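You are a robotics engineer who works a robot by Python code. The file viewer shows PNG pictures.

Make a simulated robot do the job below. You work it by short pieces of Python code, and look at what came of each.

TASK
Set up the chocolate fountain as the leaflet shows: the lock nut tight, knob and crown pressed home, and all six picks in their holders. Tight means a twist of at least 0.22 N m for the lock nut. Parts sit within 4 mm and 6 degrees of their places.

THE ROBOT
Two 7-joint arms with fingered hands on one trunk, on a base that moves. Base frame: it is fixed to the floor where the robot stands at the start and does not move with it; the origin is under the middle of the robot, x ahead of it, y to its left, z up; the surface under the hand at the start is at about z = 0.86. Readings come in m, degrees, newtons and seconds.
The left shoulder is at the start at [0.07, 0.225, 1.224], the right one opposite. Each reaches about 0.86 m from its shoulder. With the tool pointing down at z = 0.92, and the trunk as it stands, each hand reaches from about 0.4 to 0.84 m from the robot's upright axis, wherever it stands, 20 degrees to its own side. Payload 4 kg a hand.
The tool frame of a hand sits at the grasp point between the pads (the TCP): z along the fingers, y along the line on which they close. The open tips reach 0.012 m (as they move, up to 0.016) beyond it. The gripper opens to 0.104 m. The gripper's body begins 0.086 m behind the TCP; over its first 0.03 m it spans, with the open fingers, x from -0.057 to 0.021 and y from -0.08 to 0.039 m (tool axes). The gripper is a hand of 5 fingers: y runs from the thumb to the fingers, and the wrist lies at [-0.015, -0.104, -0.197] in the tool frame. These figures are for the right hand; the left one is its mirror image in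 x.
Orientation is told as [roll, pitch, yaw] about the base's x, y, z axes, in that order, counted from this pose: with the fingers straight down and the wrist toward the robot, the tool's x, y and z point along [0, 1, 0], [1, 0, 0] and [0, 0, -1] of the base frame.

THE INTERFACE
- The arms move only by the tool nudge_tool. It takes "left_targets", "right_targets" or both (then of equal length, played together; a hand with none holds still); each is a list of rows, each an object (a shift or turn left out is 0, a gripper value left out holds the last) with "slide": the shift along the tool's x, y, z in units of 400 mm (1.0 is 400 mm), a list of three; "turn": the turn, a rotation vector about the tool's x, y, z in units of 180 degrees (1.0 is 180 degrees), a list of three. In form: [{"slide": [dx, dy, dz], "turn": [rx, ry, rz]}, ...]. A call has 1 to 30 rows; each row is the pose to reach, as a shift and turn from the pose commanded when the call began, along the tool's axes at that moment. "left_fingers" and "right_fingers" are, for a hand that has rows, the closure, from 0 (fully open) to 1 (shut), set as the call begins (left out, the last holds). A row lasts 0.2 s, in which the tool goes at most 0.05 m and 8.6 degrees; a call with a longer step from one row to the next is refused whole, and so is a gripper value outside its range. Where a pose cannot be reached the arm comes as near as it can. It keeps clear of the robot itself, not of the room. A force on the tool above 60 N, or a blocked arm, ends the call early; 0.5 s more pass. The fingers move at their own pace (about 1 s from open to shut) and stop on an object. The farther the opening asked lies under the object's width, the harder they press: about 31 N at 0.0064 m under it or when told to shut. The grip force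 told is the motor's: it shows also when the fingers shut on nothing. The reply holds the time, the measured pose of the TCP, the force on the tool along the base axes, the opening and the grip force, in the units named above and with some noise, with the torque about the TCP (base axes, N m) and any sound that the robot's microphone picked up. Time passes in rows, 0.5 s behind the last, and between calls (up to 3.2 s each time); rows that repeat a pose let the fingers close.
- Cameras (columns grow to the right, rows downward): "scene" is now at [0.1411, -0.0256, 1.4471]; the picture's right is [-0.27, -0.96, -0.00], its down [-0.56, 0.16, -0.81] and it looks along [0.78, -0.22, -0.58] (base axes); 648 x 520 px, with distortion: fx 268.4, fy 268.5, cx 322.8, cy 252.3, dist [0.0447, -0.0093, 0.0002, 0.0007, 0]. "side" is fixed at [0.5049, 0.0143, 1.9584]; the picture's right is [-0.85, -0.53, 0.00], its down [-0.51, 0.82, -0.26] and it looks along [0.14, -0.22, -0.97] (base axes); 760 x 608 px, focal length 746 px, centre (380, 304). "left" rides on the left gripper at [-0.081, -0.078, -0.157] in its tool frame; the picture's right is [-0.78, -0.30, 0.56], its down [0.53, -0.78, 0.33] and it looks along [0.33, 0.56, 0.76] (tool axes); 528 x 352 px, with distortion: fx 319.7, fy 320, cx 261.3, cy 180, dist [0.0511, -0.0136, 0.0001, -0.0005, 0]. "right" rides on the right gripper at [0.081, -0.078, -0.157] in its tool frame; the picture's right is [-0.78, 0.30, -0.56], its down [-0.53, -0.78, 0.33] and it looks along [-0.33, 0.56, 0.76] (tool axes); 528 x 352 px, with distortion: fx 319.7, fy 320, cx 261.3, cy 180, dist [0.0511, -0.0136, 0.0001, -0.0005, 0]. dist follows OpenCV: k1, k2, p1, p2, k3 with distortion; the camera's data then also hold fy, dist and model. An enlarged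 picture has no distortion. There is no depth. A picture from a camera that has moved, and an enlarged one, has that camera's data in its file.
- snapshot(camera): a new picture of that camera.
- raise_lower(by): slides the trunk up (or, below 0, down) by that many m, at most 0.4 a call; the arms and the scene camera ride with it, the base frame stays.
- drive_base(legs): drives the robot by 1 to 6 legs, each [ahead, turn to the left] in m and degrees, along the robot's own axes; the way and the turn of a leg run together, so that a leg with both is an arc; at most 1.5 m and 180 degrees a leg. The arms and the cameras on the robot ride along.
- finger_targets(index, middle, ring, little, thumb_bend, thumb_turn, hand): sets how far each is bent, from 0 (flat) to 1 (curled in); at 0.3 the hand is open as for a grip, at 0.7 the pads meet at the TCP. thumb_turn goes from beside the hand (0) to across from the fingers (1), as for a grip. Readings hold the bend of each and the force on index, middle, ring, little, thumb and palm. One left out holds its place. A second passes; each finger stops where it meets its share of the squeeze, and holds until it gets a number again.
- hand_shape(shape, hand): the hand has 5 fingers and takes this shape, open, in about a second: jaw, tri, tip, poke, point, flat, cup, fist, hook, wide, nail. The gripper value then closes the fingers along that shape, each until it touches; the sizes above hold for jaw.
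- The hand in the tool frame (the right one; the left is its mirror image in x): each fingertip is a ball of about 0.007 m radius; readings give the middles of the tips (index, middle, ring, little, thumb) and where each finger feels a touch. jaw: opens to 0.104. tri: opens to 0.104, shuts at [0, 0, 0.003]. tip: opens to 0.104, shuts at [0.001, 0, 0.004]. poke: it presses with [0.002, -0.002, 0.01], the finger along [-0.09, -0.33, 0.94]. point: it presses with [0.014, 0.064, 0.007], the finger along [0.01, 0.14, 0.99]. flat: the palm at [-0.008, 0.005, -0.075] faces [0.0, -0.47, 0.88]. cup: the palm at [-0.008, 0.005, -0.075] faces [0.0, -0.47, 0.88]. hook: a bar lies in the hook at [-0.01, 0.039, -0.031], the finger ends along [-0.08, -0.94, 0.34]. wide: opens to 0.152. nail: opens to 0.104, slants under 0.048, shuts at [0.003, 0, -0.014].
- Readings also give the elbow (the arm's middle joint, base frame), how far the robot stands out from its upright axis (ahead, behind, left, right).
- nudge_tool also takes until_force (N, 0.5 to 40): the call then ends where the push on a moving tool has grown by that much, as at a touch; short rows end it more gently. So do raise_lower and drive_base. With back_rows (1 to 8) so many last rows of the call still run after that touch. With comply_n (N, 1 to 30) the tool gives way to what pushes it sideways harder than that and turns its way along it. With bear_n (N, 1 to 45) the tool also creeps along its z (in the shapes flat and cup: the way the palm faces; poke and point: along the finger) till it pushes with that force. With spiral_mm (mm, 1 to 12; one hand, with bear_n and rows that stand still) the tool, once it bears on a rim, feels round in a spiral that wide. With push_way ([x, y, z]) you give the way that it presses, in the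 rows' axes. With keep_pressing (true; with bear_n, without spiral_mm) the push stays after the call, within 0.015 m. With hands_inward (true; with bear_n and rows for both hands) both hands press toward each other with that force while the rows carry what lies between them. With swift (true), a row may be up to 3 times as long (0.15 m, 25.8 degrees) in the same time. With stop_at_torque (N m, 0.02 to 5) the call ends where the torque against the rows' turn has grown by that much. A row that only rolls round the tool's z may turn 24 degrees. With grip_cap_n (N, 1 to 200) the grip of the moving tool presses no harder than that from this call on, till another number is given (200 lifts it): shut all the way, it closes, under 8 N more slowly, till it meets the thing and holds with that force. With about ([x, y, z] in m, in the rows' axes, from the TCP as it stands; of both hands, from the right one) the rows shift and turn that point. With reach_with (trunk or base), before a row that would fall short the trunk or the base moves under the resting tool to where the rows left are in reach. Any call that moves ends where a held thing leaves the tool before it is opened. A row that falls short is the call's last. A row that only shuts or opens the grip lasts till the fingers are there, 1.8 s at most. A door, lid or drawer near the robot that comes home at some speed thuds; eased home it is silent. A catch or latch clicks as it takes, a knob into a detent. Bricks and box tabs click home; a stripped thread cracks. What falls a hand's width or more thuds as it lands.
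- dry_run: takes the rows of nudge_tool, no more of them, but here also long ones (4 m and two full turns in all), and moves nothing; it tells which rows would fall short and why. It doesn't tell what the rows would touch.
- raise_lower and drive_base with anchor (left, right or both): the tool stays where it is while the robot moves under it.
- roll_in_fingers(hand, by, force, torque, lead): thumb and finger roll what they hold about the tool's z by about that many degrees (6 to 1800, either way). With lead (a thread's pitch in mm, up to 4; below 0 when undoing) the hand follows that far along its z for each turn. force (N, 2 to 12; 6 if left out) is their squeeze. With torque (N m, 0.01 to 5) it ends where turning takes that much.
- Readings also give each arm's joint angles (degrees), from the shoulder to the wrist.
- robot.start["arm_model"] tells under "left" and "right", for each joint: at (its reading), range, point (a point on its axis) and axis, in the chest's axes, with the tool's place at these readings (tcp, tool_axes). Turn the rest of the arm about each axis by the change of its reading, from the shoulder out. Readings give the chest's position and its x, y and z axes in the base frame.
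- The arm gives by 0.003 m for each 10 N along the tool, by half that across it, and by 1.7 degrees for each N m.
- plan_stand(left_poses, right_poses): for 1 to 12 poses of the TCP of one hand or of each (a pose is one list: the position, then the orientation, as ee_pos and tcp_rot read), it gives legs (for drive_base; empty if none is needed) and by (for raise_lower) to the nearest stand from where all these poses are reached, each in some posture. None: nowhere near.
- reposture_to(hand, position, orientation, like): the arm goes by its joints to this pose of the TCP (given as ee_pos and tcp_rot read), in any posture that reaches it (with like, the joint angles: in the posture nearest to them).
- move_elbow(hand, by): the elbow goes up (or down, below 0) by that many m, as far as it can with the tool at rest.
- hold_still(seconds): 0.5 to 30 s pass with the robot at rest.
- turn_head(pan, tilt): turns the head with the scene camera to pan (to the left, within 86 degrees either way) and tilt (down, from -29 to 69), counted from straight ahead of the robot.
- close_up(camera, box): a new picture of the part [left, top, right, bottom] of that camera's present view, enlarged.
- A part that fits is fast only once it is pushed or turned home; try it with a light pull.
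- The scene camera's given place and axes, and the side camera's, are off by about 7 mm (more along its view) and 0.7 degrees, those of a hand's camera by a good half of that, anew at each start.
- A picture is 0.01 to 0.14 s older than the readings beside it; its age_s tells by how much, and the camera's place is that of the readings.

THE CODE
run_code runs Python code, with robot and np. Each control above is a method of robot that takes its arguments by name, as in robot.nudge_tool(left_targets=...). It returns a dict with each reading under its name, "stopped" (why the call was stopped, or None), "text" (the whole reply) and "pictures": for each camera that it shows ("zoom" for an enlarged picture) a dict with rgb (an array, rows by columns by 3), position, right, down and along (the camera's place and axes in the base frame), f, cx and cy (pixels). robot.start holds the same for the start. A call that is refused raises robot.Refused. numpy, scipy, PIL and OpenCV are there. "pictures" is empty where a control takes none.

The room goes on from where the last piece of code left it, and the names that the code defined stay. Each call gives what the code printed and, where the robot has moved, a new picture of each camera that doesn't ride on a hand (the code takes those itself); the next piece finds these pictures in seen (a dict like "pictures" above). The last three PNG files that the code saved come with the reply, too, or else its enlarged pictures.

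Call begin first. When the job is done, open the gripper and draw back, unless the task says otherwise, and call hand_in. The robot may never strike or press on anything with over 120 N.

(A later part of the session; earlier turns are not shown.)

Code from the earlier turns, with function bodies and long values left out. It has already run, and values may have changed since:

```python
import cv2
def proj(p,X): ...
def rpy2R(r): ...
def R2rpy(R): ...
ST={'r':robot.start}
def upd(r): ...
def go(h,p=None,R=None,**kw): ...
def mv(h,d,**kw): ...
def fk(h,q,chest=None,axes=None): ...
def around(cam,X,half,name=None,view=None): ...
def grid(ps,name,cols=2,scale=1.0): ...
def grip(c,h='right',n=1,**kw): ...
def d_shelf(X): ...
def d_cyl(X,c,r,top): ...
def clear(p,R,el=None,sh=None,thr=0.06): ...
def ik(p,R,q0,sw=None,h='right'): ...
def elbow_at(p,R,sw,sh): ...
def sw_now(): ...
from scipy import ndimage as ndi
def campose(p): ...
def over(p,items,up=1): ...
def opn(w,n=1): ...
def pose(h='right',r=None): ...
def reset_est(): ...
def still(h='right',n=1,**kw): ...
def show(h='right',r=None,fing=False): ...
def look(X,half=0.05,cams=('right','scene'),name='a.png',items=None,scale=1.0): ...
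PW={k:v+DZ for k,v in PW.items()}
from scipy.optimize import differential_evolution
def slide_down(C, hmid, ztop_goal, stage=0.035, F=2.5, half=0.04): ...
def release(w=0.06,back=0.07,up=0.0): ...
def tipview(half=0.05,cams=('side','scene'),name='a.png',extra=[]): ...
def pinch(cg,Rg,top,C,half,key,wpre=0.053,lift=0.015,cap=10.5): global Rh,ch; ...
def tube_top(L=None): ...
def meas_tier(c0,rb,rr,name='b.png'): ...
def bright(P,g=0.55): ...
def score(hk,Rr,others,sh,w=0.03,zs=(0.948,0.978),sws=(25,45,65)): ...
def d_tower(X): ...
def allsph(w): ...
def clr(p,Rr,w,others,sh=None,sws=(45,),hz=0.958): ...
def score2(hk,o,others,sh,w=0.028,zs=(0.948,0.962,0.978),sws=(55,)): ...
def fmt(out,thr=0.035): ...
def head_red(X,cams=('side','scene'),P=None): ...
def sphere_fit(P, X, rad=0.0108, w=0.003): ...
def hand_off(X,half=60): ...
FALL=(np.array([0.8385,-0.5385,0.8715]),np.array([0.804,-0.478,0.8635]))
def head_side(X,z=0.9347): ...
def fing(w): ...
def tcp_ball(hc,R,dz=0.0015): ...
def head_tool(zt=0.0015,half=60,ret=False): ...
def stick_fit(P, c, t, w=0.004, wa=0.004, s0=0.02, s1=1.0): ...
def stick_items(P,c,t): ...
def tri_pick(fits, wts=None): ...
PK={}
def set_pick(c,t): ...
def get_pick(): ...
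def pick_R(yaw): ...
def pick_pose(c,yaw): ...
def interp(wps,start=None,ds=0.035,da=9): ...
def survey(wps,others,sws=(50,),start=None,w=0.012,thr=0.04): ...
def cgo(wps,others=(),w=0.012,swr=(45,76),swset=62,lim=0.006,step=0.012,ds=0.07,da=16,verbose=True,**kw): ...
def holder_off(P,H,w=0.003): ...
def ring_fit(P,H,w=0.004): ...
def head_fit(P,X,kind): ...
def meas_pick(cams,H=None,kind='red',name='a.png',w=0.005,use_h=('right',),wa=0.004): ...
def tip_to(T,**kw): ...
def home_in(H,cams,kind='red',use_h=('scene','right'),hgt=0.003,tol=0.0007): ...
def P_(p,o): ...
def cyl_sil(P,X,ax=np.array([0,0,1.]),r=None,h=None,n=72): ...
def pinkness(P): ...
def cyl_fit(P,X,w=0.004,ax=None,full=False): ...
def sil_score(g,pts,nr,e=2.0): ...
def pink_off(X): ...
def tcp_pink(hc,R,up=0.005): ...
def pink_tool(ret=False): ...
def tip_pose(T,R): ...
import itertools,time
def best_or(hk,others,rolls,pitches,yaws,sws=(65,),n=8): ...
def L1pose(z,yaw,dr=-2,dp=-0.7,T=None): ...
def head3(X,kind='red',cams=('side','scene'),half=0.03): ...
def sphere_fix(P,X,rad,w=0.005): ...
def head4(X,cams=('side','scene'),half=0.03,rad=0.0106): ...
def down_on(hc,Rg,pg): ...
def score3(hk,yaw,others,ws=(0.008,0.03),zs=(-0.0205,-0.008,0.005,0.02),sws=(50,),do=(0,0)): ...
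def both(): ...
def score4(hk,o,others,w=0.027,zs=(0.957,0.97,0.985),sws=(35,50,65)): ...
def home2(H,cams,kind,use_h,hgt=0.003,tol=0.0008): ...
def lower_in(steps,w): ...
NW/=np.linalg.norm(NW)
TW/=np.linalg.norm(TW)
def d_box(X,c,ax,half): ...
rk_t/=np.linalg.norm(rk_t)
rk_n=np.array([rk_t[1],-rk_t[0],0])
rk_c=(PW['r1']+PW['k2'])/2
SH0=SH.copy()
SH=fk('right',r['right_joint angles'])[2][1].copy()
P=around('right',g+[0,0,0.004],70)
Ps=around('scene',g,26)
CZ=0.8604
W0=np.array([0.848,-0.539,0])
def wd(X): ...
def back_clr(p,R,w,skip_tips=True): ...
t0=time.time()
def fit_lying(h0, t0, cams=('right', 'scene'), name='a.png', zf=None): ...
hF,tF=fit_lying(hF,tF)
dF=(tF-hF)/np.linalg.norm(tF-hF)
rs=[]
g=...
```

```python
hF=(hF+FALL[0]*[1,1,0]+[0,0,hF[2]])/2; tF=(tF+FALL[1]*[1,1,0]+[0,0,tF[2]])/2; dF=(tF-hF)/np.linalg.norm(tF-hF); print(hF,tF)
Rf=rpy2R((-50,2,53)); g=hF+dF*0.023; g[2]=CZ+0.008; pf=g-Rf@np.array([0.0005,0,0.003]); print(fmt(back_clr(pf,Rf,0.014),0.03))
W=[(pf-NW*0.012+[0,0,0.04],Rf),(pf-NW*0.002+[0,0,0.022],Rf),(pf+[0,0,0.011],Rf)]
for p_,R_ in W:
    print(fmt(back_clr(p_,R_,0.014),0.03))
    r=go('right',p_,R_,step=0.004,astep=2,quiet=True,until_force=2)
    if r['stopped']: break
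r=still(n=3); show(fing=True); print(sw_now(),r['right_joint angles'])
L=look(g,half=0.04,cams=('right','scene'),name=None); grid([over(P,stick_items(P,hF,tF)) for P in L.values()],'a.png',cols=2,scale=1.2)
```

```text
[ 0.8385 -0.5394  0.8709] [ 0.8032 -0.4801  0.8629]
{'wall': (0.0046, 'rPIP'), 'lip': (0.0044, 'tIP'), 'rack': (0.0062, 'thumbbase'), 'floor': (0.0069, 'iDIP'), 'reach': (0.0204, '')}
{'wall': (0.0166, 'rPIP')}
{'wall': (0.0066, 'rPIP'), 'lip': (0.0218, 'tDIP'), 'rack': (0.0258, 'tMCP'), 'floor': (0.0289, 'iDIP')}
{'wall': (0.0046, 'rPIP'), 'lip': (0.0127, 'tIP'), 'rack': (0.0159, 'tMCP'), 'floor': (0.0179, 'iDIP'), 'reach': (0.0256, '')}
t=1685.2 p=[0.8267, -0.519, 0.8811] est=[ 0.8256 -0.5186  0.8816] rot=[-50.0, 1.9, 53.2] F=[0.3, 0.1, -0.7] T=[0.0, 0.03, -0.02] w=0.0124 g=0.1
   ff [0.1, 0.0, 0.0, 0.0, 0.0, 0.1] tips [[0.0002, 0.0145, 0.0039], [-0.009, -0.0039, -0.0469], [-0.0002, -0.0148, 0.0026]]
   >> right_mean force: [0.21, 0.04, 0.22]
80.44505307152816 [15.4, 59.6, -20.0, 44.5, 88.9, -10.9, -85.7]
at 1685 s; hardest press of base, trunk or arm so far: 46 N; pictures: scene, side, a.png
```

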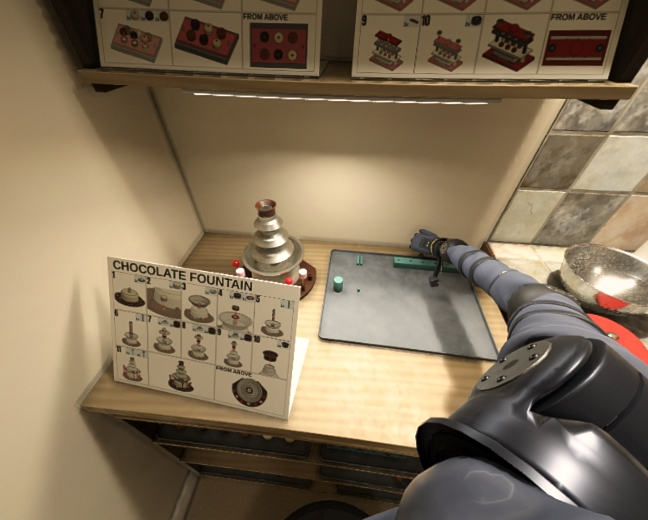

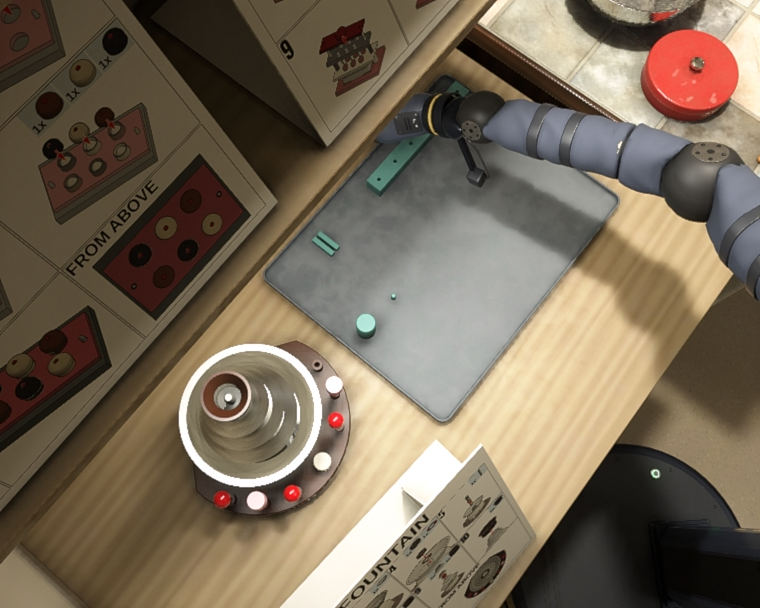

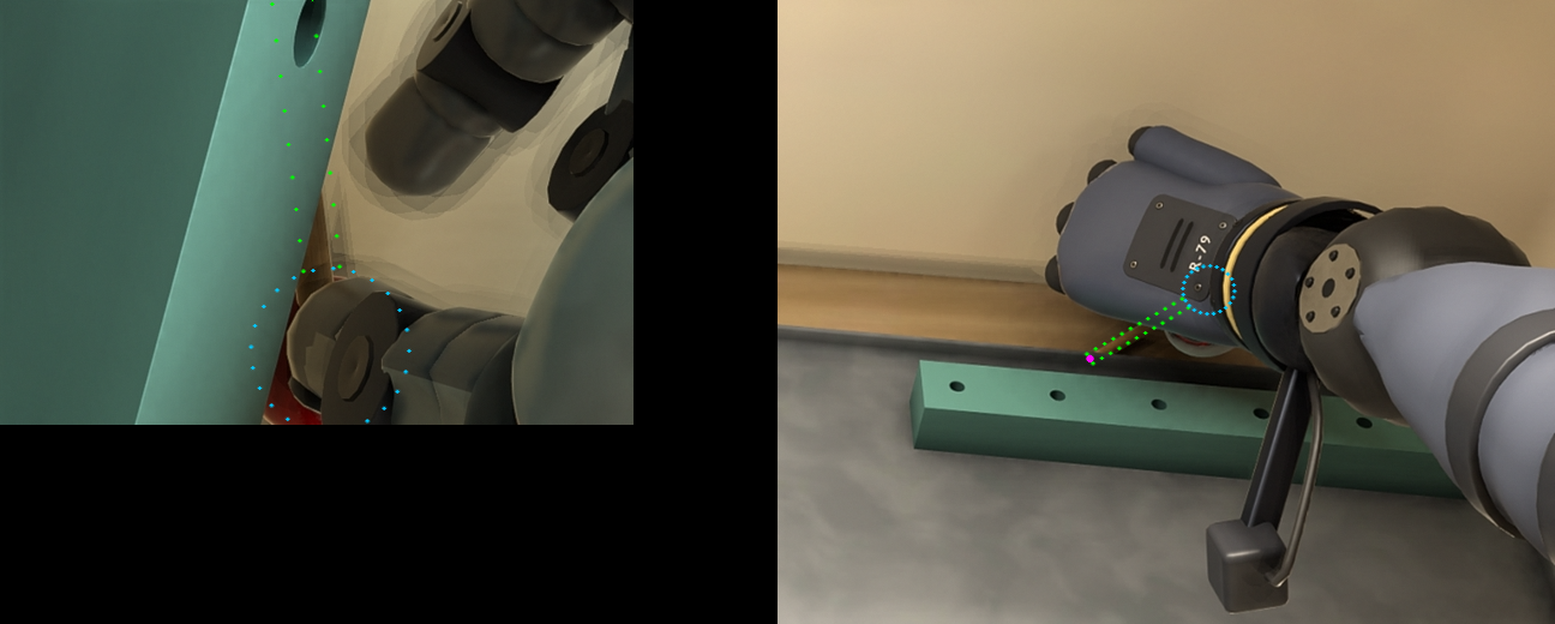

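```python
for dz in (0.004,0.003,0.002,0.0015,0.001,0.001,0.001,0.001):
    r=mv('right',[0,0,-dz],step=0.001,quiet=True,until_force=2); st=r['stopped']; r=still(n=3); p,R=pose()
    print(p.round(4),r['right_mean force'],r['right_finger forces'],r.get('right_touch'),[ (p+R@np.array(x)).round(4) for x in (r.get('right_touch') or []) if x])
    if st or np.linalg.norm(r['right_mean force'])>0.8 or max(r['right_finger forces'])>0.5: break
show(fing=True)
```

```text
[ 0.8258 -0.5184  0.8776] [0.03, -0.35, 0.07] [0.1, 0.0, 0.1, 0.0, 0.0, 0.0] None []
[ 0.8258 -0.5184  0.8744] [-0.3, -0.02, 0.22] [0.0, 0.1, 0.0, 0.0, 0.0, 0.1] None []
[ 0.8259 -0.5184  0.8725] [-0.13, 0.08, -0.08] [0.0, 0.1, 0.0, 0.0, 0.0, 0.0] None []
[ 0.826  -0.5185  0.8709] [0.09, -0.04, 0.3] [0.4, 0.0, 0.0, 0.1, 0.0, 0.0] [[0.0024, 0.0152, 0.0123], None, None, None, None] [array([ 0.8412, -0.5113,  0.8606])]
t=1693.6 p=[0.8265, -0.5177, 0.8711] est=[ 0.8265 -0.5177  0.8711] rot=[-50.1, 1.9, 53.2] F=[-0.5, -0.5, 1.4] T=[-0.03, -0.01, 0.0] w=0.0133 g=0.0
   >> stopped in row 2 (right hand): the force on the tool changed by as much as was asked; the commanded pose now lies on the row's line, as far along as the tool got | right_touch: [[0.0031, 0.0163, 0.0131], -, -, -, -]
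[ 0.8265 -0.5177  0.8711] [0.14, 0.37, 1.17] [1.1, 0.0, 0.0, 0.0, 0.0, 0.0] [[0.003, 0.0161, 0.0129], None, None, None, None] [array([ 0.8423, -0.5099,  0.86  ])]
t=1694.7 p=[0.8265, -0.5178, 0.8712] est=[ 0.8265 -0.5177  0.8711] rot=[-50.1, 1.9, 53.2] F=[0.4, 0.4, 1.7] T=[0.01, -0.05, -0.02] w=0.0136 g=0.1
   ff [1.1, 0.0, 0.0, 0.0, 0.0, 0.0] tips [[0.0, 0.0127, 0.0038], [-0.009, -0.0039, -0.0469], [-0.0002, -0.0148, 0.0026]]
   >> right_mean force: [0.14, 0.37, 1.17] | right_touch: [[0.003, 0.0161, 0.0129], -, -, -, -]
at 1695 s; hardest press of base, trunk or arm so far: 46 N; pictures: scene, side
```

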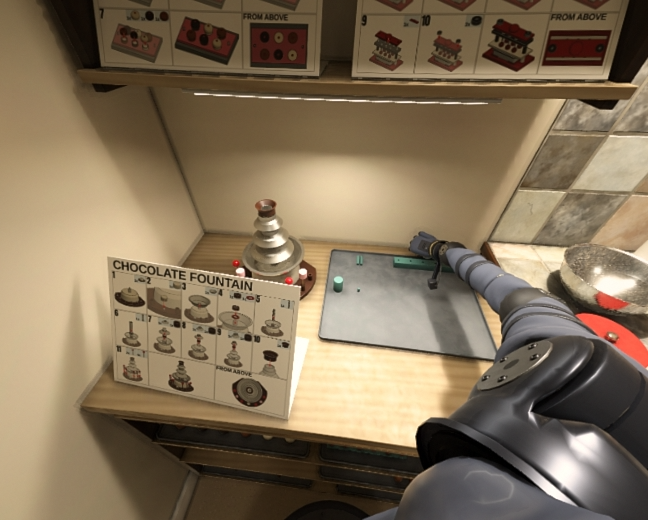

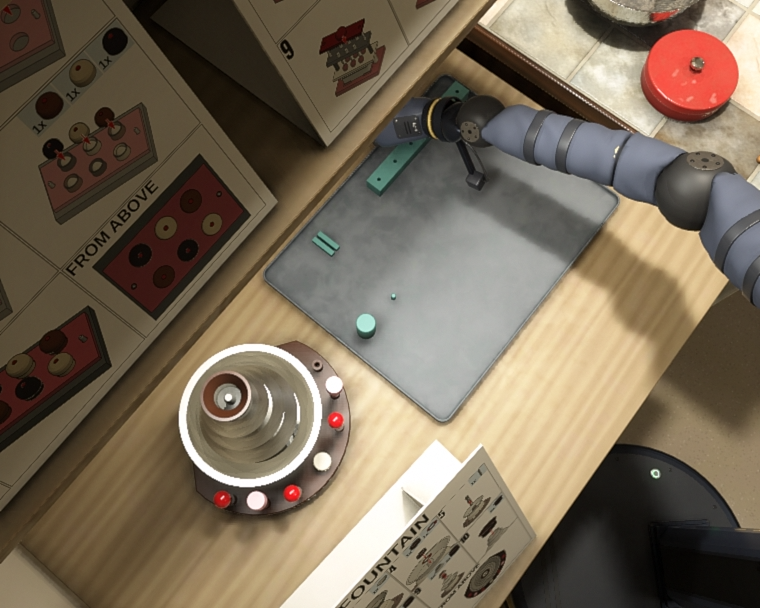

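```python
r=grip(1.0,n=5,grip_cap_n=4); show(fing=True)
r=mv('right',[0,0,0.004]-NW*0.001,step=0.001,quiet=True); r=still(n=10); show(fing=True)
P=around('right',g+[0,0,0.004],70); Ps=around('scene',g,26); grid([over(P,[]),over(Ps,[])],'a.png',cols=2,scale=1.2)
```

```text
t=1696.5 p=[0.8257, -0.5183, 0.8731] est=[ 0.8265 -0.5177  0.8711] rot=[-50.1, 1.8, 53.1] F=[-0.2, 0.4, 2.1] T=[0.05, -0.06, -0.04] w=0.0 g=4.1
   ff [7.2, 0.0, 0.1, 0.1, 5.3, 0.1] tips [[0.0002, 0.0089, 0.0051], [-0.0089, -0.0029, -0.0544], [0.0003, -0.0071, 0.0035]]
   >> right_mean force: [0.16, 0.5, 2.44] | right_touch: [[0.003, 0.007, 0.0067], -, -, -, [0.0001, -0.0009, 0.0052]]
t=1700.2 p=[0.8253, -0.5167, 0.8741] est=[ 0.8254 -0.5171  0.8747] rot=[-50.0, 1.9, 53.1] F=[0.2, 0.4, 0.0] T=[0.01, 0.04, -0.04] w=0.0 g=2.6
   ff [4.3, 0.0, 0.0, 0.0, 4.6, 0.0] tips [[0.0008, 0.0077, 0.0051], [-0.0093, -0.0031, -0.0541], [0.0003, -0.0071, 0.0035]]
   >> right_mean force: [-0.46, 0.14, -0.3] | right_touch: [[0.0026, 0.0038, 0.0046], -, -, -, [-0.0004, -0.0013, 0.0052]]
at 1700 s; hardest press of base, trunk or arm so far: 46 N; pictures: scene, side, a.png
```

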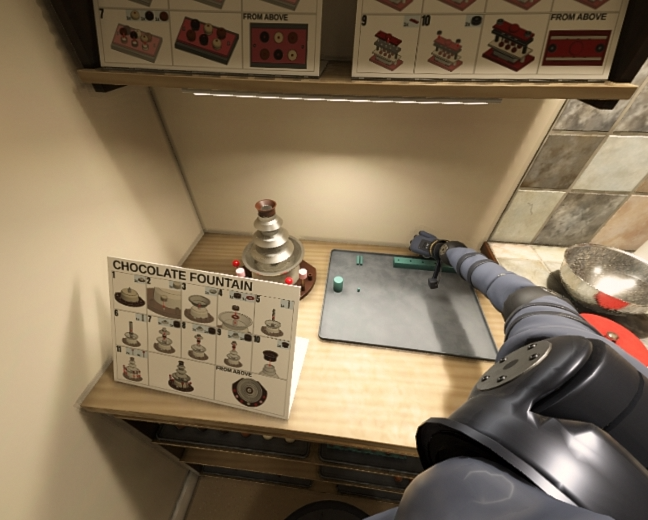

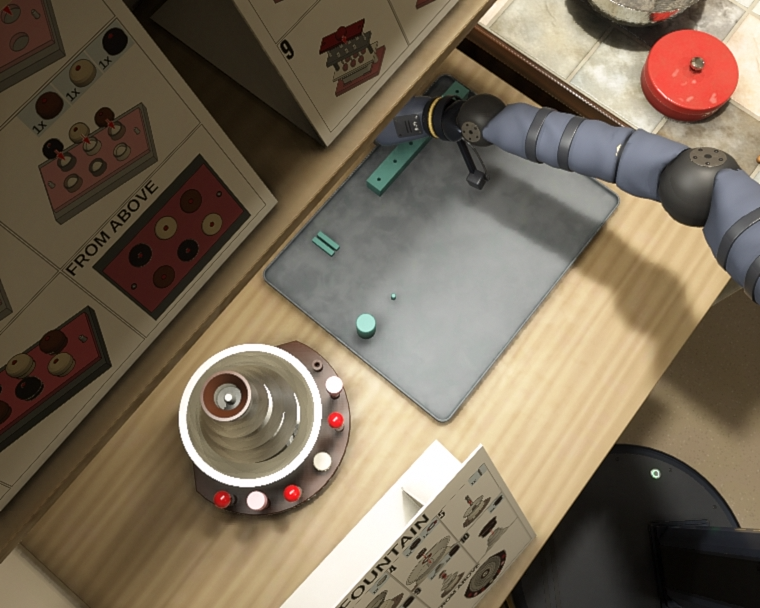

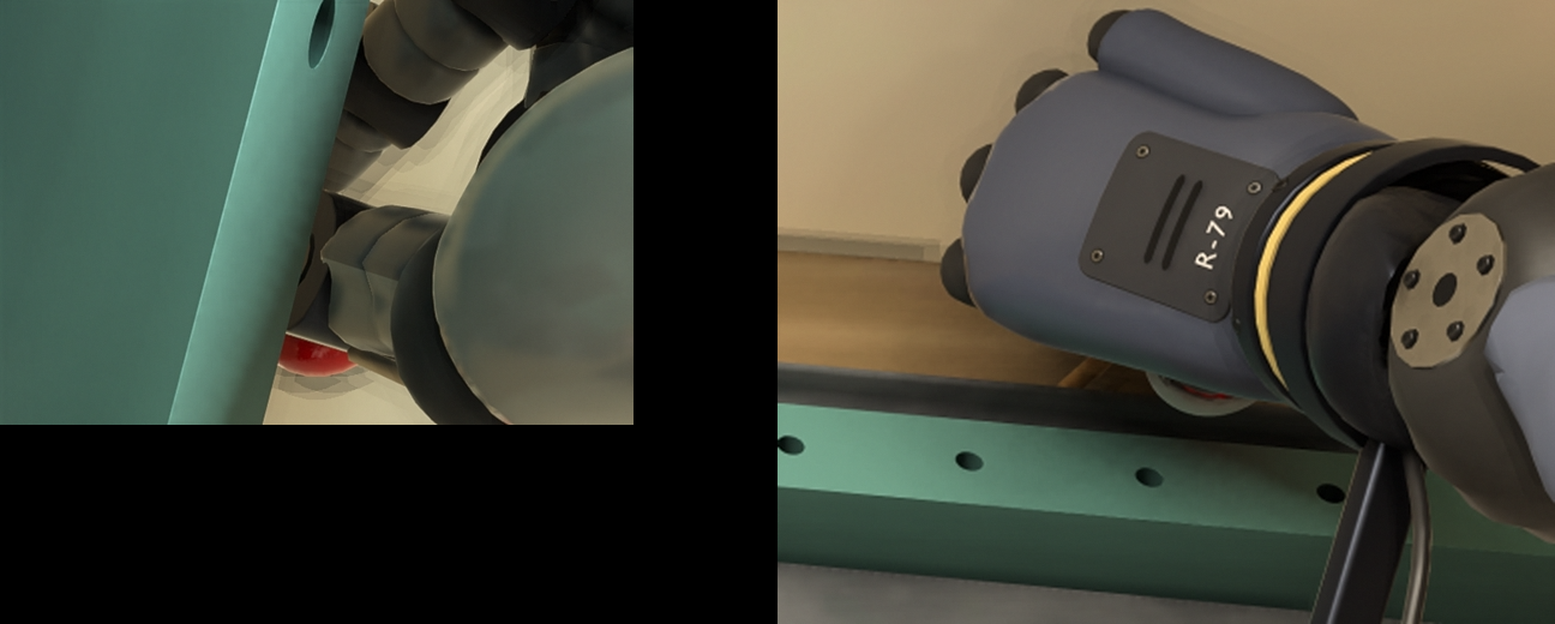

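```python
ims=[]
for dv in ([0,0,0.007]-NW*0.002,[0,0,0.008]-NW*0.003,[0,0,0.012]-NW*0.005):
    r=mv('right',dv,step=0.0015,quiet=True); st=r['stopped']; r=still(n=4); print(pose()[0].round(4),r['right_finger forces'],r.get('right_touch'),r['right_mean force'])
    ims.append(over(around('right',pose()[0],95),[]))
    if st or r['right_finger forces'][0]<1: break
grid(ims,'a.png',cols=3)
```

```text
[ 0.823  -0.5173  0.8817] [4.4, 0.0, 0.1, 0.1, 4.1, 0.0] [[0.0016, 0.0038, 0.0039], None, None, None, [0.0001, -0.001, 0.004]] [0.59, -0.05, -0.01]
[ 0.8202 -0.517   0.8894] [4.1, 0.1, 0.0, 0.0, 4.1, 0.1] [[0.0009, 0.0036, 0.0039], None, None, None, [0.0006, -0.0015, 0.0038]] [-0.05, -0.27, -0.02]
[ 0.8154 -0.5168  0.9014] [4.4, 0.0, 0.0, 0.0, 4.2, 0.0] [[0.0008, 0.0032, 0.0055], None, None, None, [0.0005, -0.0023, 0.0048]] [0.33, -0.1, 0.13]
at 1709 s; hardest press of base, trunk or arm so far: 46 N; pictures: scene, side, a.png
```

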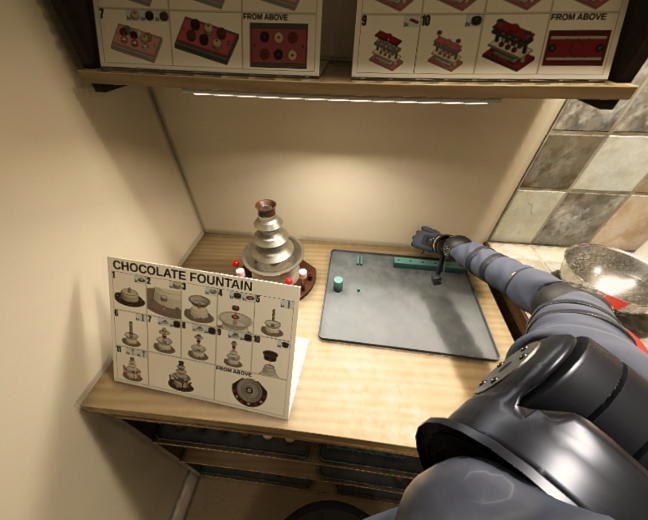

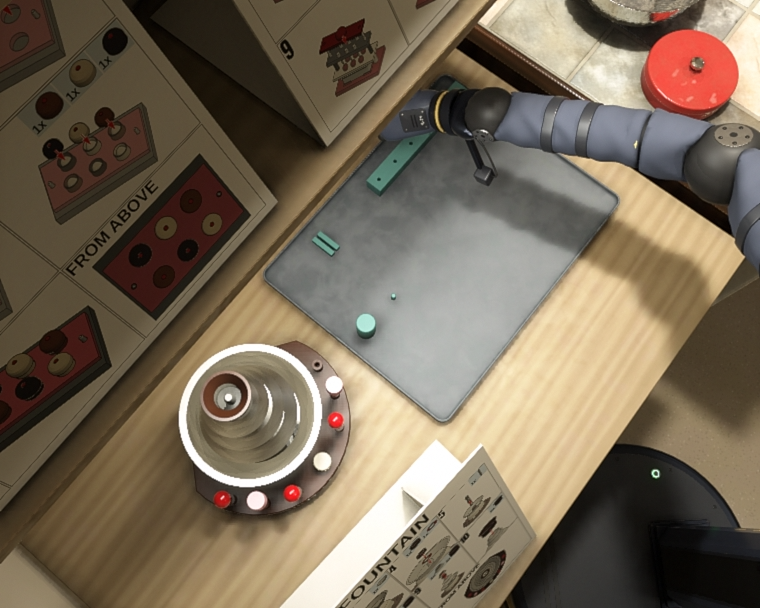

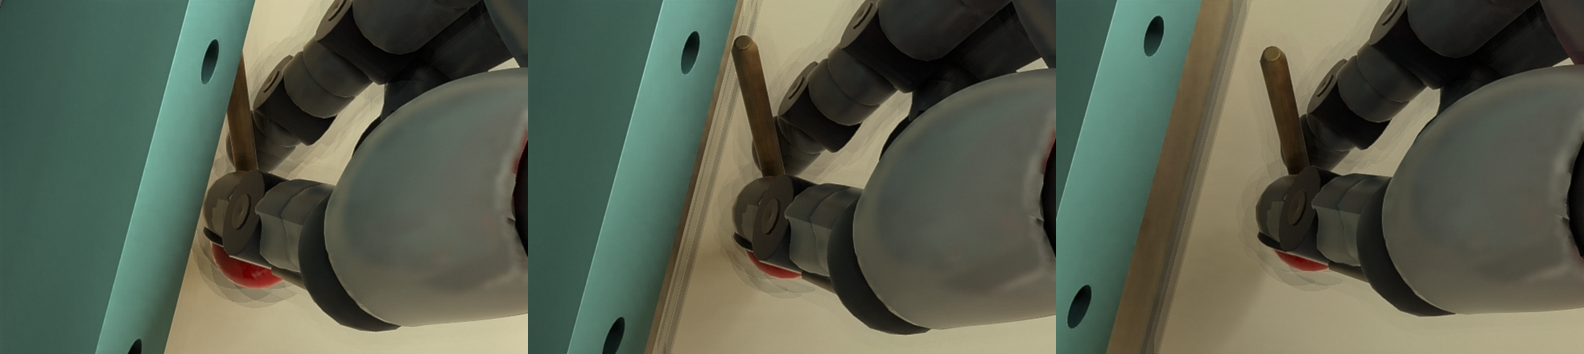

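```python
mv('right',[0,0,0.018]-NW*0.012,step=0.003,quiet=True)
p,R=pose()
for p_,R_ in interp([(np.array([0.74,-0.50,0.925]),rpy2R((-46,2,48))),(np.array([0.66,-0.47,0.925]),rpy2R((-40,0,35)))],ds=0.04,da=8):
    r=go('right',p_,R_,step=0.005,astep=1.5,quiet=True); print(pose()[0].round(3),round(sw_now()),r['stopped'],r['right_finger forces'],r['right_joint angles'])
    if r['stopped']: break
L=look(pose()[0],half=0.06,cams=('right','scene','side')); show(fing=True)
```

```text
[ 0.772 -0.507  0.922] 77 None [4.6, 0.0, 0.1, 0.0, 4.5, 0.0] [-11.8, 61.1, 7.4, 72.4, 40.7, -22.4, -35.4]
[ 0.74  -0.5    0.925] 73 None [4.6, 0.0, 0.0, 0.0, 4.6, 0.0] [-19.2, 57.4, 16.5, 81.8, 33.8, -29.8, -29.4]
[ 0.713 -0.49   0.925] 67 None [4.5, 0.1, 0.1, 0.0, 4.6, 0.0] [-21.3, 51.3, 21.9, 89.3, 26.0, -37.2, -23.5]
[ 0.687 -0.48   0.925] 62 None [4.6, 0.0, 0.0, 0.0, 4.5, 0.1] [-22.6, 46.4, 25.1, 95.9, 20.6, -43.8, -18.7]
[ 0.66  -0.47   0.925] 58 None [4.5, 0.0, 0.0, 0.0, 4.6, 0.0] [-23.8, 42.0, 27.1, 102.0, 16.3, -49.6, -14.6]
t=1722.0 p=[0.6598, -0.4695, 0.9269] est=[ 0.66   -0.4699  0.9252] rot=[-40.2, 0.3, 35.1] F=[0.1, -0.6, 0.4] T=[-0.01, 0.01, -0.01] w=0.0 g=3.3
   ff [4.5, 0.0, 0.0, 0.0, 4.6, 0.0] tips [[0.0006, 0.0078, 0.0049], [-0.0093, -0.0031, -0.0541], [0.0008, -0.0072, 0.0043]]
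   >> right_touch: [[0.0012, 0.0035, 0.004], -, -, -, [-0.0004, -0.0012, 0.0035]]
at 1722 s; hardest press of base, trunk or arm so far: 46 N; pictures: scene, side, a.png
```

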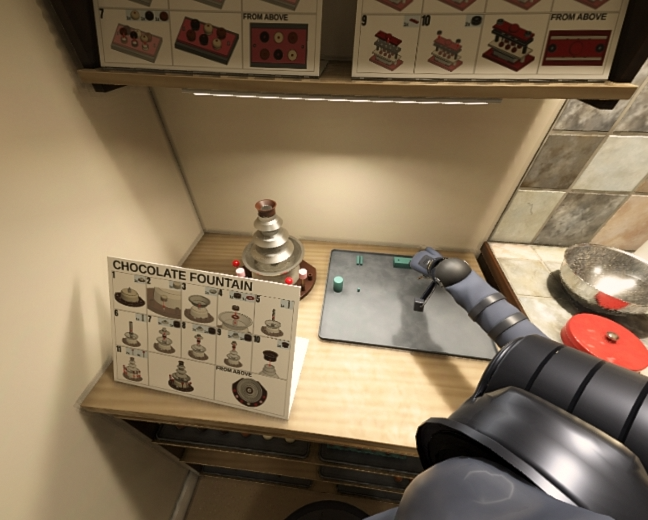

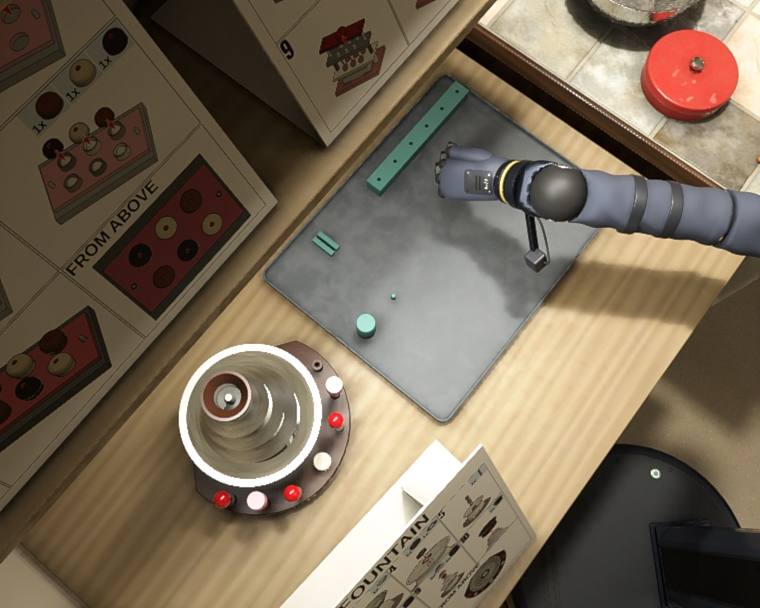

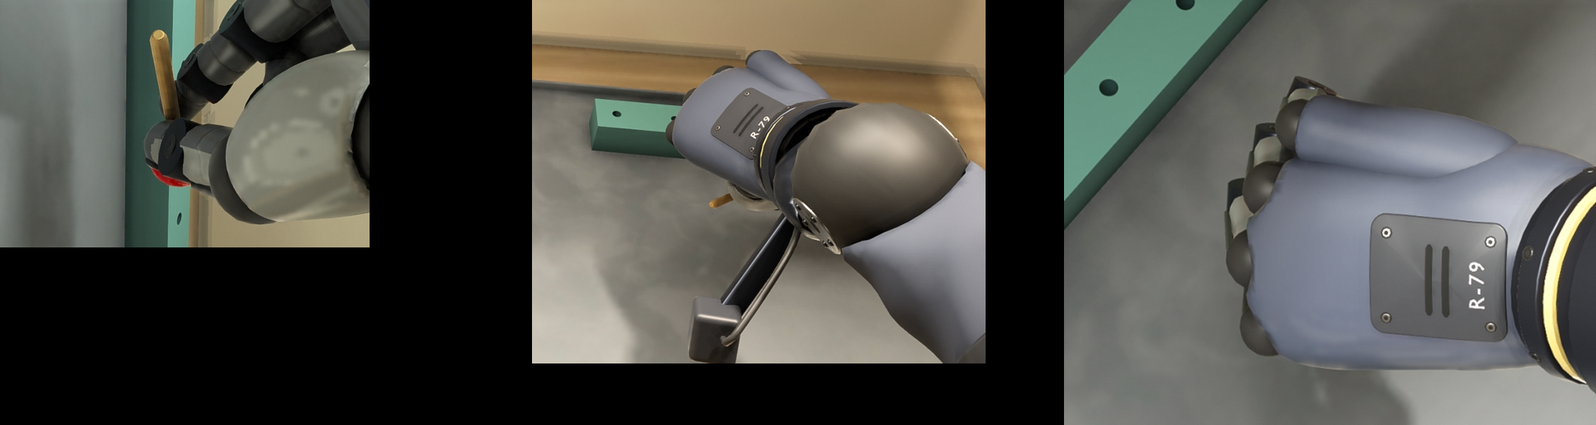

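```python
def tip_in_tool(r,s=0.026):
    u=np.array([-np.sin(np.radians(r)),0,np.cos(np.radians(r))]); g=np.array([0.0005,0.001,0.004]); return g-u*s,g+u*(0.069-s)
print('R3 insertion')
rs=[]
for r_ in (33,38,43,48):
  c_,t_=tip_in_tool(r_)
  for y in range(-40,25,5):
    R=rpy2R((r_,0,y)); out={}
    for z in (-0.0205,-0.008,0.005,0.02):
        pp=PW['R3']+[0,0,z]-R@t_
        for k,v in clr(pp,R,0.012,('R2','R1'),SH0,(60,)).items():
            if k not in out or v[0]<out[k][0]: out[k]=v
        X=pp+allsph(0.012)[0][:,:3]@R.T; d=d_cyl(X,(0.652,-0.198),0.013,0.91)-allsph(0.012)[0][:,3]
        if 'peg' not in out or d.min()<out['peg'][0]: out['peg']=(d.min(),d.min(),allsph(0.012)[1][d.argmin()])
    rs.append((min(v[0] for k,v in out.items() if k!='plate'),r_,y,out))
for r_ in (33,38,43,48):
    for m,_,y,out in sorted([a for a in rs if a[1]==r_],key=lambda a:-a[0])[:3]: print(r_,y,round(m,4),fmt(out,0.03))
q0=ST['r']['right_joint angles']
for o,pp in [((-40,0,y),(0.62,-0.42,0.878)) for y in (0,-20,-40,-60,-70)]+[((-45,0,y),(0.62,-0.42,0.875)) for y in (60,90,110,130,150,170)]:
    q,e=ik(np.array(pp),rpy2R(o),q0,sw=55); q0=q if o[2] not in (-70,) else ST['r']['right_joint angles']; print(o,q.round(0),round(e,4),fk('right',q)[2][3].round(3),fk('right',q)[2][5].round(3))
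```

```text
R3 insertion
33 -10 0.0191 {'plate': (0.015, 'itip'), 'tow': (0.012, 'itip/bowl'), 'R2': (0.0129, 'tIP'), 'peg': (0.0284, 'lDIP')}
33 -5 0.0176 {'plate': (0.015, 'itip'), 'tow': (0.011, 'itip/bowl'), 'R2': (0.0151, 'tIP'), 'peg': (0.0294, 'lDIP')}
33 -15 0.0174 {'plate': (0.015, 'itip'), 'tow': (0.0129, 'itip/bowl'), 'R2': (0.0108, 'tIP'), 'peg': (0.0276, 'lmid')}
38 -10 0.0191 {'plate': (0.015, 'itip'), 'tow': (0.0119, 'itip/bowl'), 'R2': (0.014, 'tIP'), 'peg': (0.0232, 'lDIP')}
38 -15 0.0189 {'plate': (0.015, 'itip'), 'tow': (0.0129, 'itip/bowl'), 'R2': (0.0118, 'tIP'), 'peg': (0.0225, 'lmid')}
38 -5 0.0175 {'plate': (0.015, 'itip'), 'tow': (0.011, 'itip/bowl'), 'R2': (0.0163, 'tIP'), 'peg': (0.0244, 'lDIP')}
43 -10 0.0184 {'plate': (0.015, 'itip'), 'tow': (0.0119, 'itip/bowl'), 'R2': (0.0151, 'tIP'), 'peg': (0.0184, 'lDIP')}
43 -15 0.0179 {'plate': (0.015, 'itip'), 'tow': (0.0129, 'itip/bowl'), 'R2': (0.0128, 'tIP'), 'peg': (0.0179, 'lmid')}
43 -5 0.0175 {'plate': (0.015, 'itip'), 'tow': (0.0109, 'itip/bowl'), 'R2': (0.0164, 'ttip'), 'peg': (0.0198, 'lDIP')}
48 -5 0.016 {'plate': (0.012, 'lPIP'), 'tow': (0.0109, 'itip/bowl'), 'R2': (0.0164, 'ttip'), 'peg': (0.016, 'lDIP')}
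48 0 0.0159 {'plate': (0.012, 'lPIP'), 'tow': (0.01, 'itip/bowl'), 'R2': (0.0172, 'ttip'), 'peg': (0.0187, 'lDIP')}
48 5 0.0144 {'plate': (0.012, 'lPIP'), 'tow': (0.009, 'itip/bowl'), 'R2': (0.0181, 'ttip'), 'peg': (0.0222, 'lDIP')}
(-40, 0, 0) [ -6.  42.  -1.  98. -11. -83.  31.] 0.0 [ 0.274 -0.499  1.059] [ 0.516 -0.305  1.039]
(-40, 0, -20) [  7.  43. -11.  88.  -8. -98.  45.] 0.0 [ 0.32  -0.47   1.066] [ 0.561 -0.276  1.039]
(-40, 0, -40) [  19.   43.  -18.   74.   -2. -108.   57.] 0.0 [ 0.36  -0.438  1.079] [ 0.614 -0.265  1.039]
(-40, 0, -60) [  31.   41.  -24.   57.    5. -114.   69.] 0.0 [ 0.394 -0.407  1.099] [ 0.668 -0.272  1.039]
(-40, 0, -70) [  37.   41.  -27.   47.   10. -115.   75.] 0.0 [ 0.41  -0.39   1.112] [ 0.693 -0.282  1.039]
(-45, 0, 60) [-29.  31.  29. 102.  37. -32. -57.] 0.0 [ 0.158 -0.528  1.054] [ 0.456 -0.446  1.025]
(-45, 0, 90) [ -26.   34.   37.   89.   89.  -50. -121.] 0.0 [ 0.183 -0.534  1.061] [ 0.491 -0.524  1.025]
(-45, 0, 110) [ -20.   41.   35.   74.  100.  -69. -142.] 0.0 [ 0.229 -0.537  1.073] [ 0.535 -0.562  1.025]
(-45, 0, 130) [  -7.   48.   27.   57.  102.  -88. -160.] 0.0 [ 0.29  -0.528  1.094] [ 0.588 -0.583  1.025]
(-45, 0, 150) [   8.   50.   21.   44.   90. -104. -172.] 0.1568 [ 0.341 -0.5    1.106] [ 0.635 -0.573  1.037]
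(-45, 0, 170) [  11.   54.   10.   49.   90. -108. -172.] 0.5732 [ 0.353 -0.504  1.121] [ 0.657 -0.532  1.066]
at 1722 s; hardest press of base, trunk or arm so far: 46 N; pictures: none, as the robot has not moved
```

```python
LP=0.069; p,R=pose(); gp=p+R@np.array([0.0005,0.001,0.004])
P=around('right',gp,105); Ps=around('scene',gp,30)
u=np.array([np.cos(np.radians(43)),0,-np.sin(np.radians(43))]); t=gp+R@u*0.046; c=gp-R@u*0.023
grid([over(P,stick_items(P,c,t)),over(Ps,stick_items(Ps,c,t))],'a.png',cols=2,scale=1.2)
q=ST['r']['right_joint angles']
for p_,R_ in interp([P_((0.65,-0.45,0.925),(-32,0,-10)),P_((0.63,-0.44,0.925),(-28,0,-58)),P_((0.63,-0.44,0.878),(-28,0,-58))],da=14):
    q,e=ik(p_,R_,q,sw=55); print(p_.round(3),R2rpy(R_).round(0),q.round(0),round(e,3),fmt(back_clr(p_,R_,0.012),0.04),clear(p_,R_,elbow_at(p_,R_,40,SH)[0],SH,0.04))
```

```text
[ 0.657 -0.465  0.925] [-38.  -1.  24.] [-19.  42.  23. 102.   7. -59.  -1.] 0.0 {} {}
[ 0.655 -0.46   0.925] [-36.  -1.  13.] [-14.  44.  17. 101.   2. -69.  13.] 0.0 {} {}
[ 0.652 -0.455  0.925] [-34.  -1.   1.] [ -9.  46.  11.  99.   1. -78.  24.] 0.0 {} {}
[ 0.65  -0.45   0.925] [-32.   0. -10.] [ -2.  47.   6.  96.   1. -87.  33.] 0.0 {} {}
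[ 0.645 -0.448  0.925] [-31.  -0. -22.] [  3.  48.   0.  92.   1. -95.  43.] 0.0 {} {}
[ 0.64  -0.445  0.925] [-30.  -0. -34.] [   9.   48.   -4.   87.    2. -103.   52.] 0.0 {} {}
[ 0.635 -0.442  0.925] [-29.  -0. -46.] [  15.   48.   -8.   82.    4. -109.   61.] 0.0 {} {}
[ 0.63  -0.44   0.925] [-28.   0. -58.] [  20.   48.  -11.   76.    8. -114.   71.] 0.0 {} {}
[ 0.63  -0.44   0.902] [-28.   0. -58.] [  20.   47.  -12.   73.    7. -111.   72.] 0.0 {'floor': (0.0361, 'tDIP')} {}
[ 0.63  -0.44   0.878] [-28.   0. -58.] [  20.   45.  -13.   70.    7. -108.   73.] 0.0 {'floor': (0.0126, 'tDIP')} {'counter': (0.034, 'thumbmid')}
at 1722 s; hardest press of base, trunk or arm so far: 46 N; pictures: a.png
```

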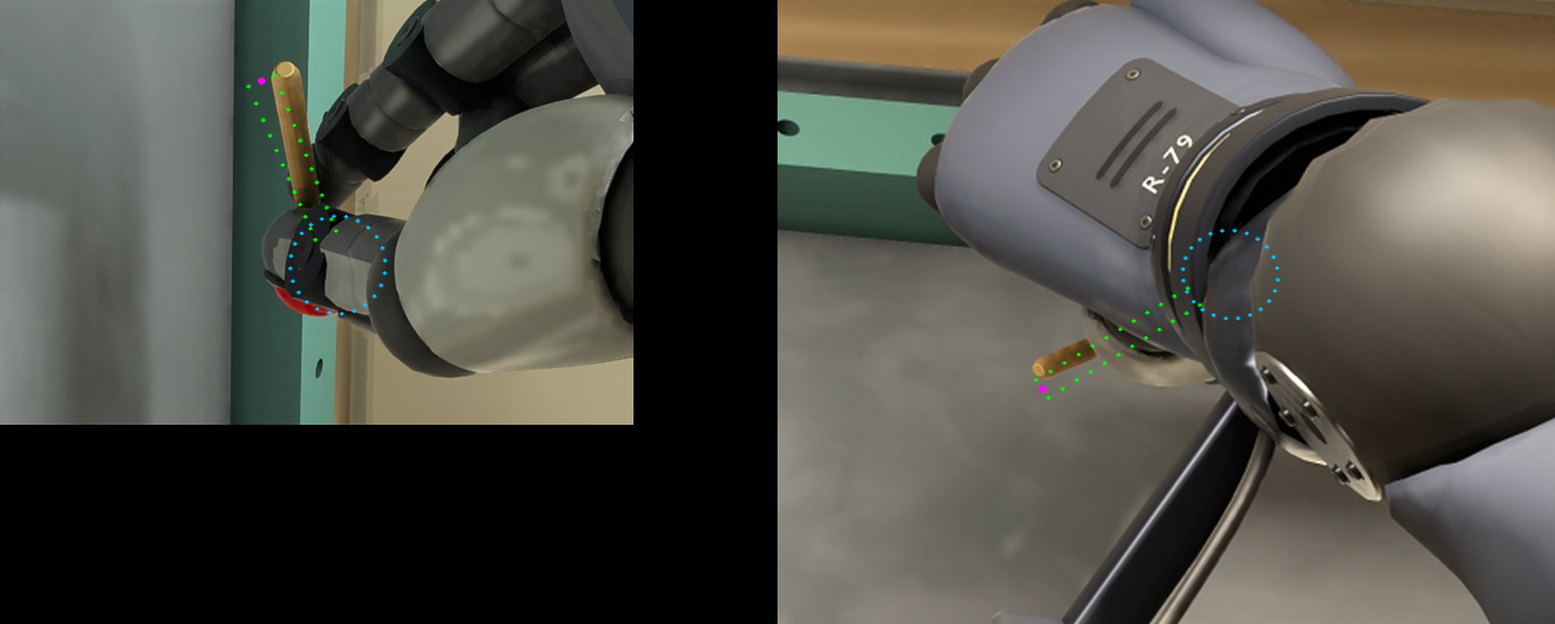

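```python
r=upd(robot.raise_lower(by=0.04,anchor='right')); reset_est(); SH=fk('right',r['right_joint angles'])[2][1].copy(); print(SH); show(fing=True)
u=np.array([np.cos(np.radians(49)),0,-np.sin(np.radians(49))]); g0=np.array([0.0005,0.001,0.004]); PK['c']=g0-u*0.023; PK['t']=g0+u*0.046
for p_,R_ in interp([P_((0.645,-0.45,0.915),(-34,0,-10)),P_((0.625,-0.44,0.905),(-34,0,-55))],da=14):
    r=go('right',p_,R_,step=0.006,astep=3,quiet=True); print(pose()[0].round(3),round(sw_now()),r['stopped'],r['right_finger forces'],r['right_joint angles'])
    if r['stopped'] or 'reach' in r['text']: show(); break
print(get_pick())
L=look(pose()[0],half=0.06,cams=('right','scene','side'),name=None); grid([over(P,stick_items(P,*get_pick())) for P in L.values()],'a.png',cols=3,scale=0.75)
```

```text
[ 0.1543 -0.3154  1.3456]
t=1723.4 p=[0.6607, -0.4698, 0.9254] est=[ 0.6607 -0.4698  0.9254] rot=[-40.0, 0.3, 35.1] F=[-0.1, -1.0, -0.1] T=[0.01, 0.01, -0.02] w=0.0 g=3.1
   ff [4.6, 0.0, 0.0, 0.1, 4.6, 0.0] tips [[0.0006, 0.0078, 0.0049], [-0.0093, -0.0031, -0.0541], [0.0008, -0.0072, 0.0043]]
   >> right_touch: [[0.0011, 0.0048, 0.0037], -, -, -, [0.0008, -0.0019, 0.0036]]
[ 0.657 -0.465  0.923] 45 None [4.1, 0.1, 0.0, 0.0, 4.1, 0.0] [-14.5, 32.5, 23.9, 97.1, 1.5, -53.8, -7.6]
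[ 0.652 -0.459  0.92 ] 36 None [4.0, 0.1, 0.1, 0.0, 4.1, 0.0] [-8.4, 27.8, 23.5, 96.3, -7.7, -62.1, -1.0]
[ 0.649 -0.455  0.918] 28 None [4.2, 0.1, 0.0, 0.0, 4.1, 0.0] [-2.5, 24.2, 23.3, 93.8, -15.8, -69.3, 5.6]
[ 0.645 -0.45   0.915] 22 None [4.1, 0.0, 0.0, 0.0, 4.1, 0.0] [3.3, 21.5, 23.3, 90.1, -22.9, -75.9, 12.2]
[ 0.64  -0.448  0.913] 17 None [4.1, 0.1, 0.1, 0.0, 4.2, 0.1] [8.7, 19.5, 23.1, 85.5, -30.2, -82.3, 19.0]
[ 0.635 -0.445  0.91 ] 12 None [4.2, 0.0, 0.0, 0.0, 4.1, 0.0] [14.0, 18.2, 23.2, 79.4, -36.7, -87.9, 26.6]
[ 0.63  -0.443  0.907] 8 None [4.0, 0.0, 0.1, 0.0, 3.9, 0.1] [19.1, 17.7, 24.4, 73.0, -41.3, -93.2, 34.0]
[ 0.625 -0.44   0.905] 4 None [4.0, 0.0, 0.0, 0.0, 4.0, 0.0] [24.5, 17.8, 26.0, 65.3, -44.9, -97.9, 42.0]
(array([ 0.6059, -0.4547,  0.8955]), array([ 0.6605, -0.4164,  0.9134]))
at 1734 s; hardest press of base, trunk or arm so far: 46 N; pictures: scene, side, a.png
```

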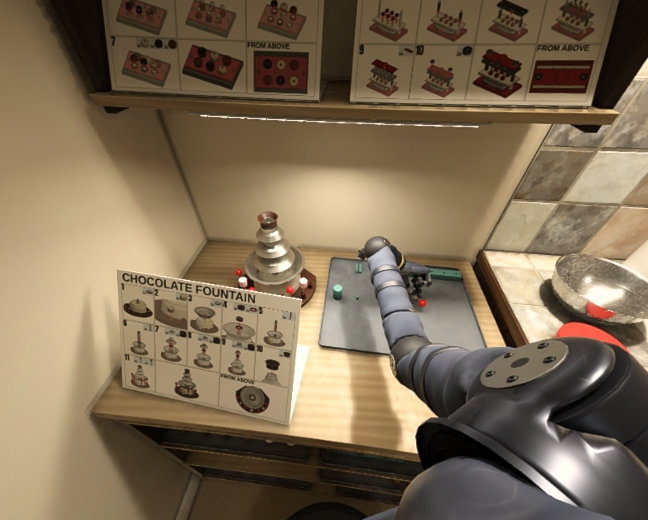

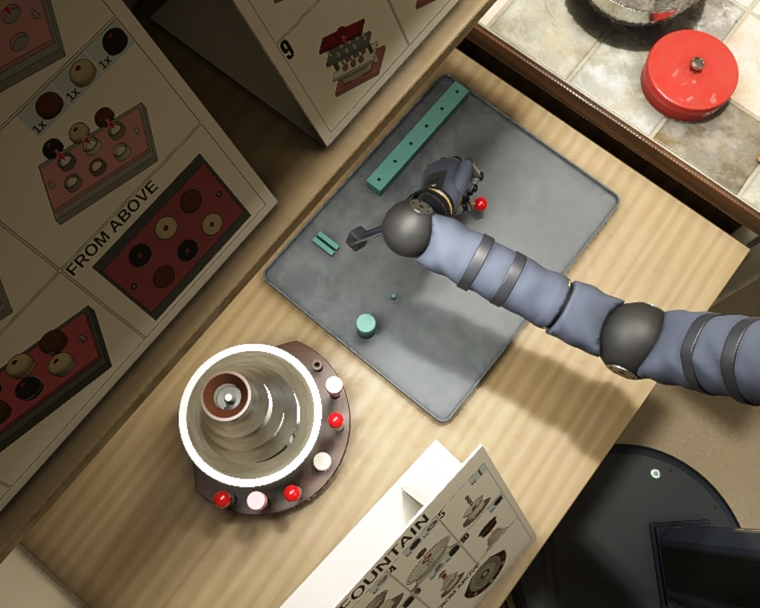

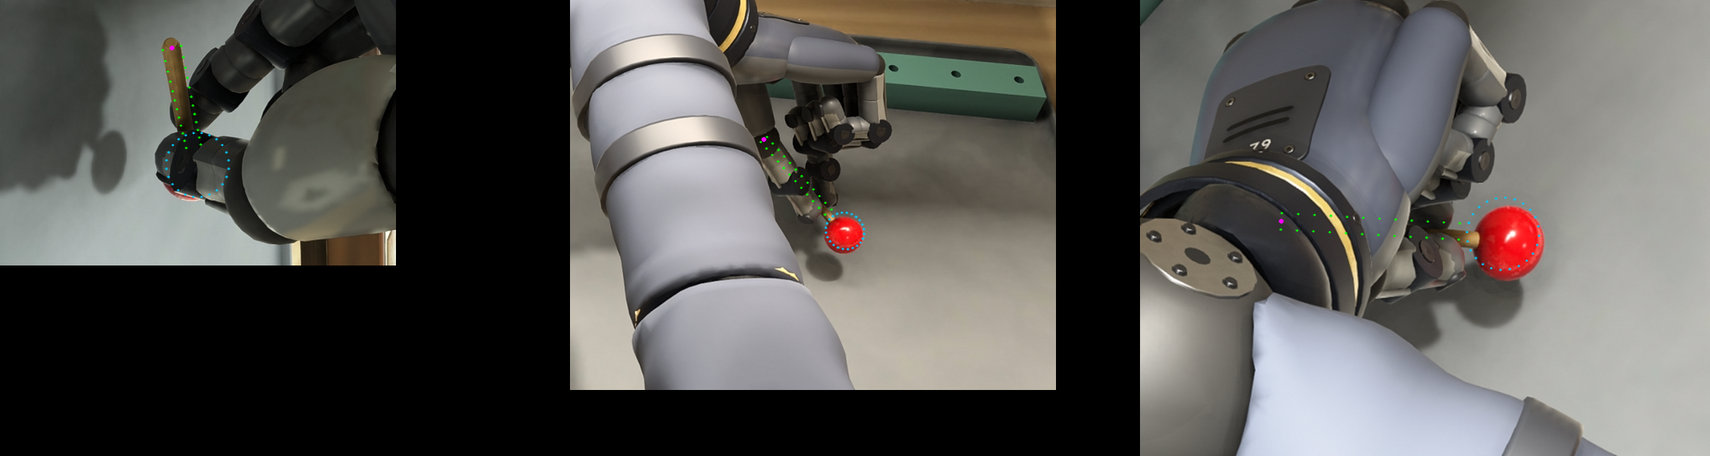

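```python
Rl=rpy2R((-46,0,-55)); c,t=get_pick(); print(fmt(back_clr(np.r_[pose()[0][:2],0.876],Rl,0.02),0.04))
r=go('right',np.r_[c[:2],0.882]-Rl@PK['c'],Rl,step=0.003,astep=2,quiet=True,until_force=2); print(get_pick(),sw_now(),r['right_joint angles'])
for dz in (0.003,0.002,0.0015,0.001,0.001,0.001,0.001,0.001):
    r=mv('right',[0,0,-dz],step=0.001,quiet=True,until_force=2); st=r['stopped']; r=still(n=3)
    print(get_pick()[0].round(4),r['right_mean force'],r['right_finger forces'],r.get('right_touch'))
    if st or r['right_mean force'][2]>0.5: break
L=look(pose()[0],half=0.05,cams=('right','scene','side'),name=None); grid([over(P,[]) for P in L.values()],'a.png',cols=3,scale=0.75)
```

```text
{'floor': (0.0088, 'tDIP'), 'reach': (0.0206, '')}
(array([ 0.6061, -0.4549,  0.8819]), array([ 0.6625, -0.4154,  0.8855])) 5.236800193125813 [32.3, 20.0, 21.0, 45.2, -49.6, -97.6, 44.8]
[ 0.6061 -0.4547  0.8789] [-0.09, -0.35, -0.05] [4.4, 0.0, 0.0, 0.0, 4.4, 0.0] [[0.0011, 0.003, 0.006], None, None, None, [-0.0003, -0.0009, 0.0046]]
[ 0.606  -0.4547  0.8768] [0.28, 0.02, 0.16] [4.4, 0.1, 0.0, 0.1, 4.4, 0.0] [[0.0005, 0.0036, 0.0041], None, None, None, [0.001, -0.0011, 0.0039]]
[ 0.6062 -0.4547  0.8752] [0.03, -0.23, -0.24] [4.4, 0.0, 0.0, 0.0, 4.4, 0.1] [[0.0016, 0.0037, 0.0035], None, None, None, [0.0017, -0.0017, 0.0044]]
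[ 0.6062 -0.4548  0.8741] [-0.12, -0.03, 0.28] [4.3, 0.0, 0.1, 0.0, 4.4, 0.0] [[0.0007, 0.004, 0.004], None, None, None, [0.0002, -0.0019, 0.0041]]
[ 0.6062 -0.455   0.8731] [-0.24, 0.13, 0.46] [4.3, 0.0, 0.0, 0.0, 4.5, 0.0] [[0.001, 0.0038, 0.0044], None, None, None, [0.0001, -0.0009, 0.0034]]
[ 0.606  -0.4548  0.8721] [0.12, 0.25, 0.26] [4.4, 0.0, 0.1, 0.0, 4.3, 0.0] [[0.0008, 0.004, 0.0043], None, None, None, [0.0001, -0.0012, 0.0043]]
[ 0.606  -0.4547  0.8712] [0.15, 0.06, 0.62] [4.5, 0.0, 0.1, 0.0, 4.1, 0.0] [[0.0011, 0.0039, 0.0049], None, None, None, [-0.0004, -0.0008, 0.0041]]
at 1747 s; hardest press of base, trunk or arm so far: 46 N; pictures: scene, side, a.png
```

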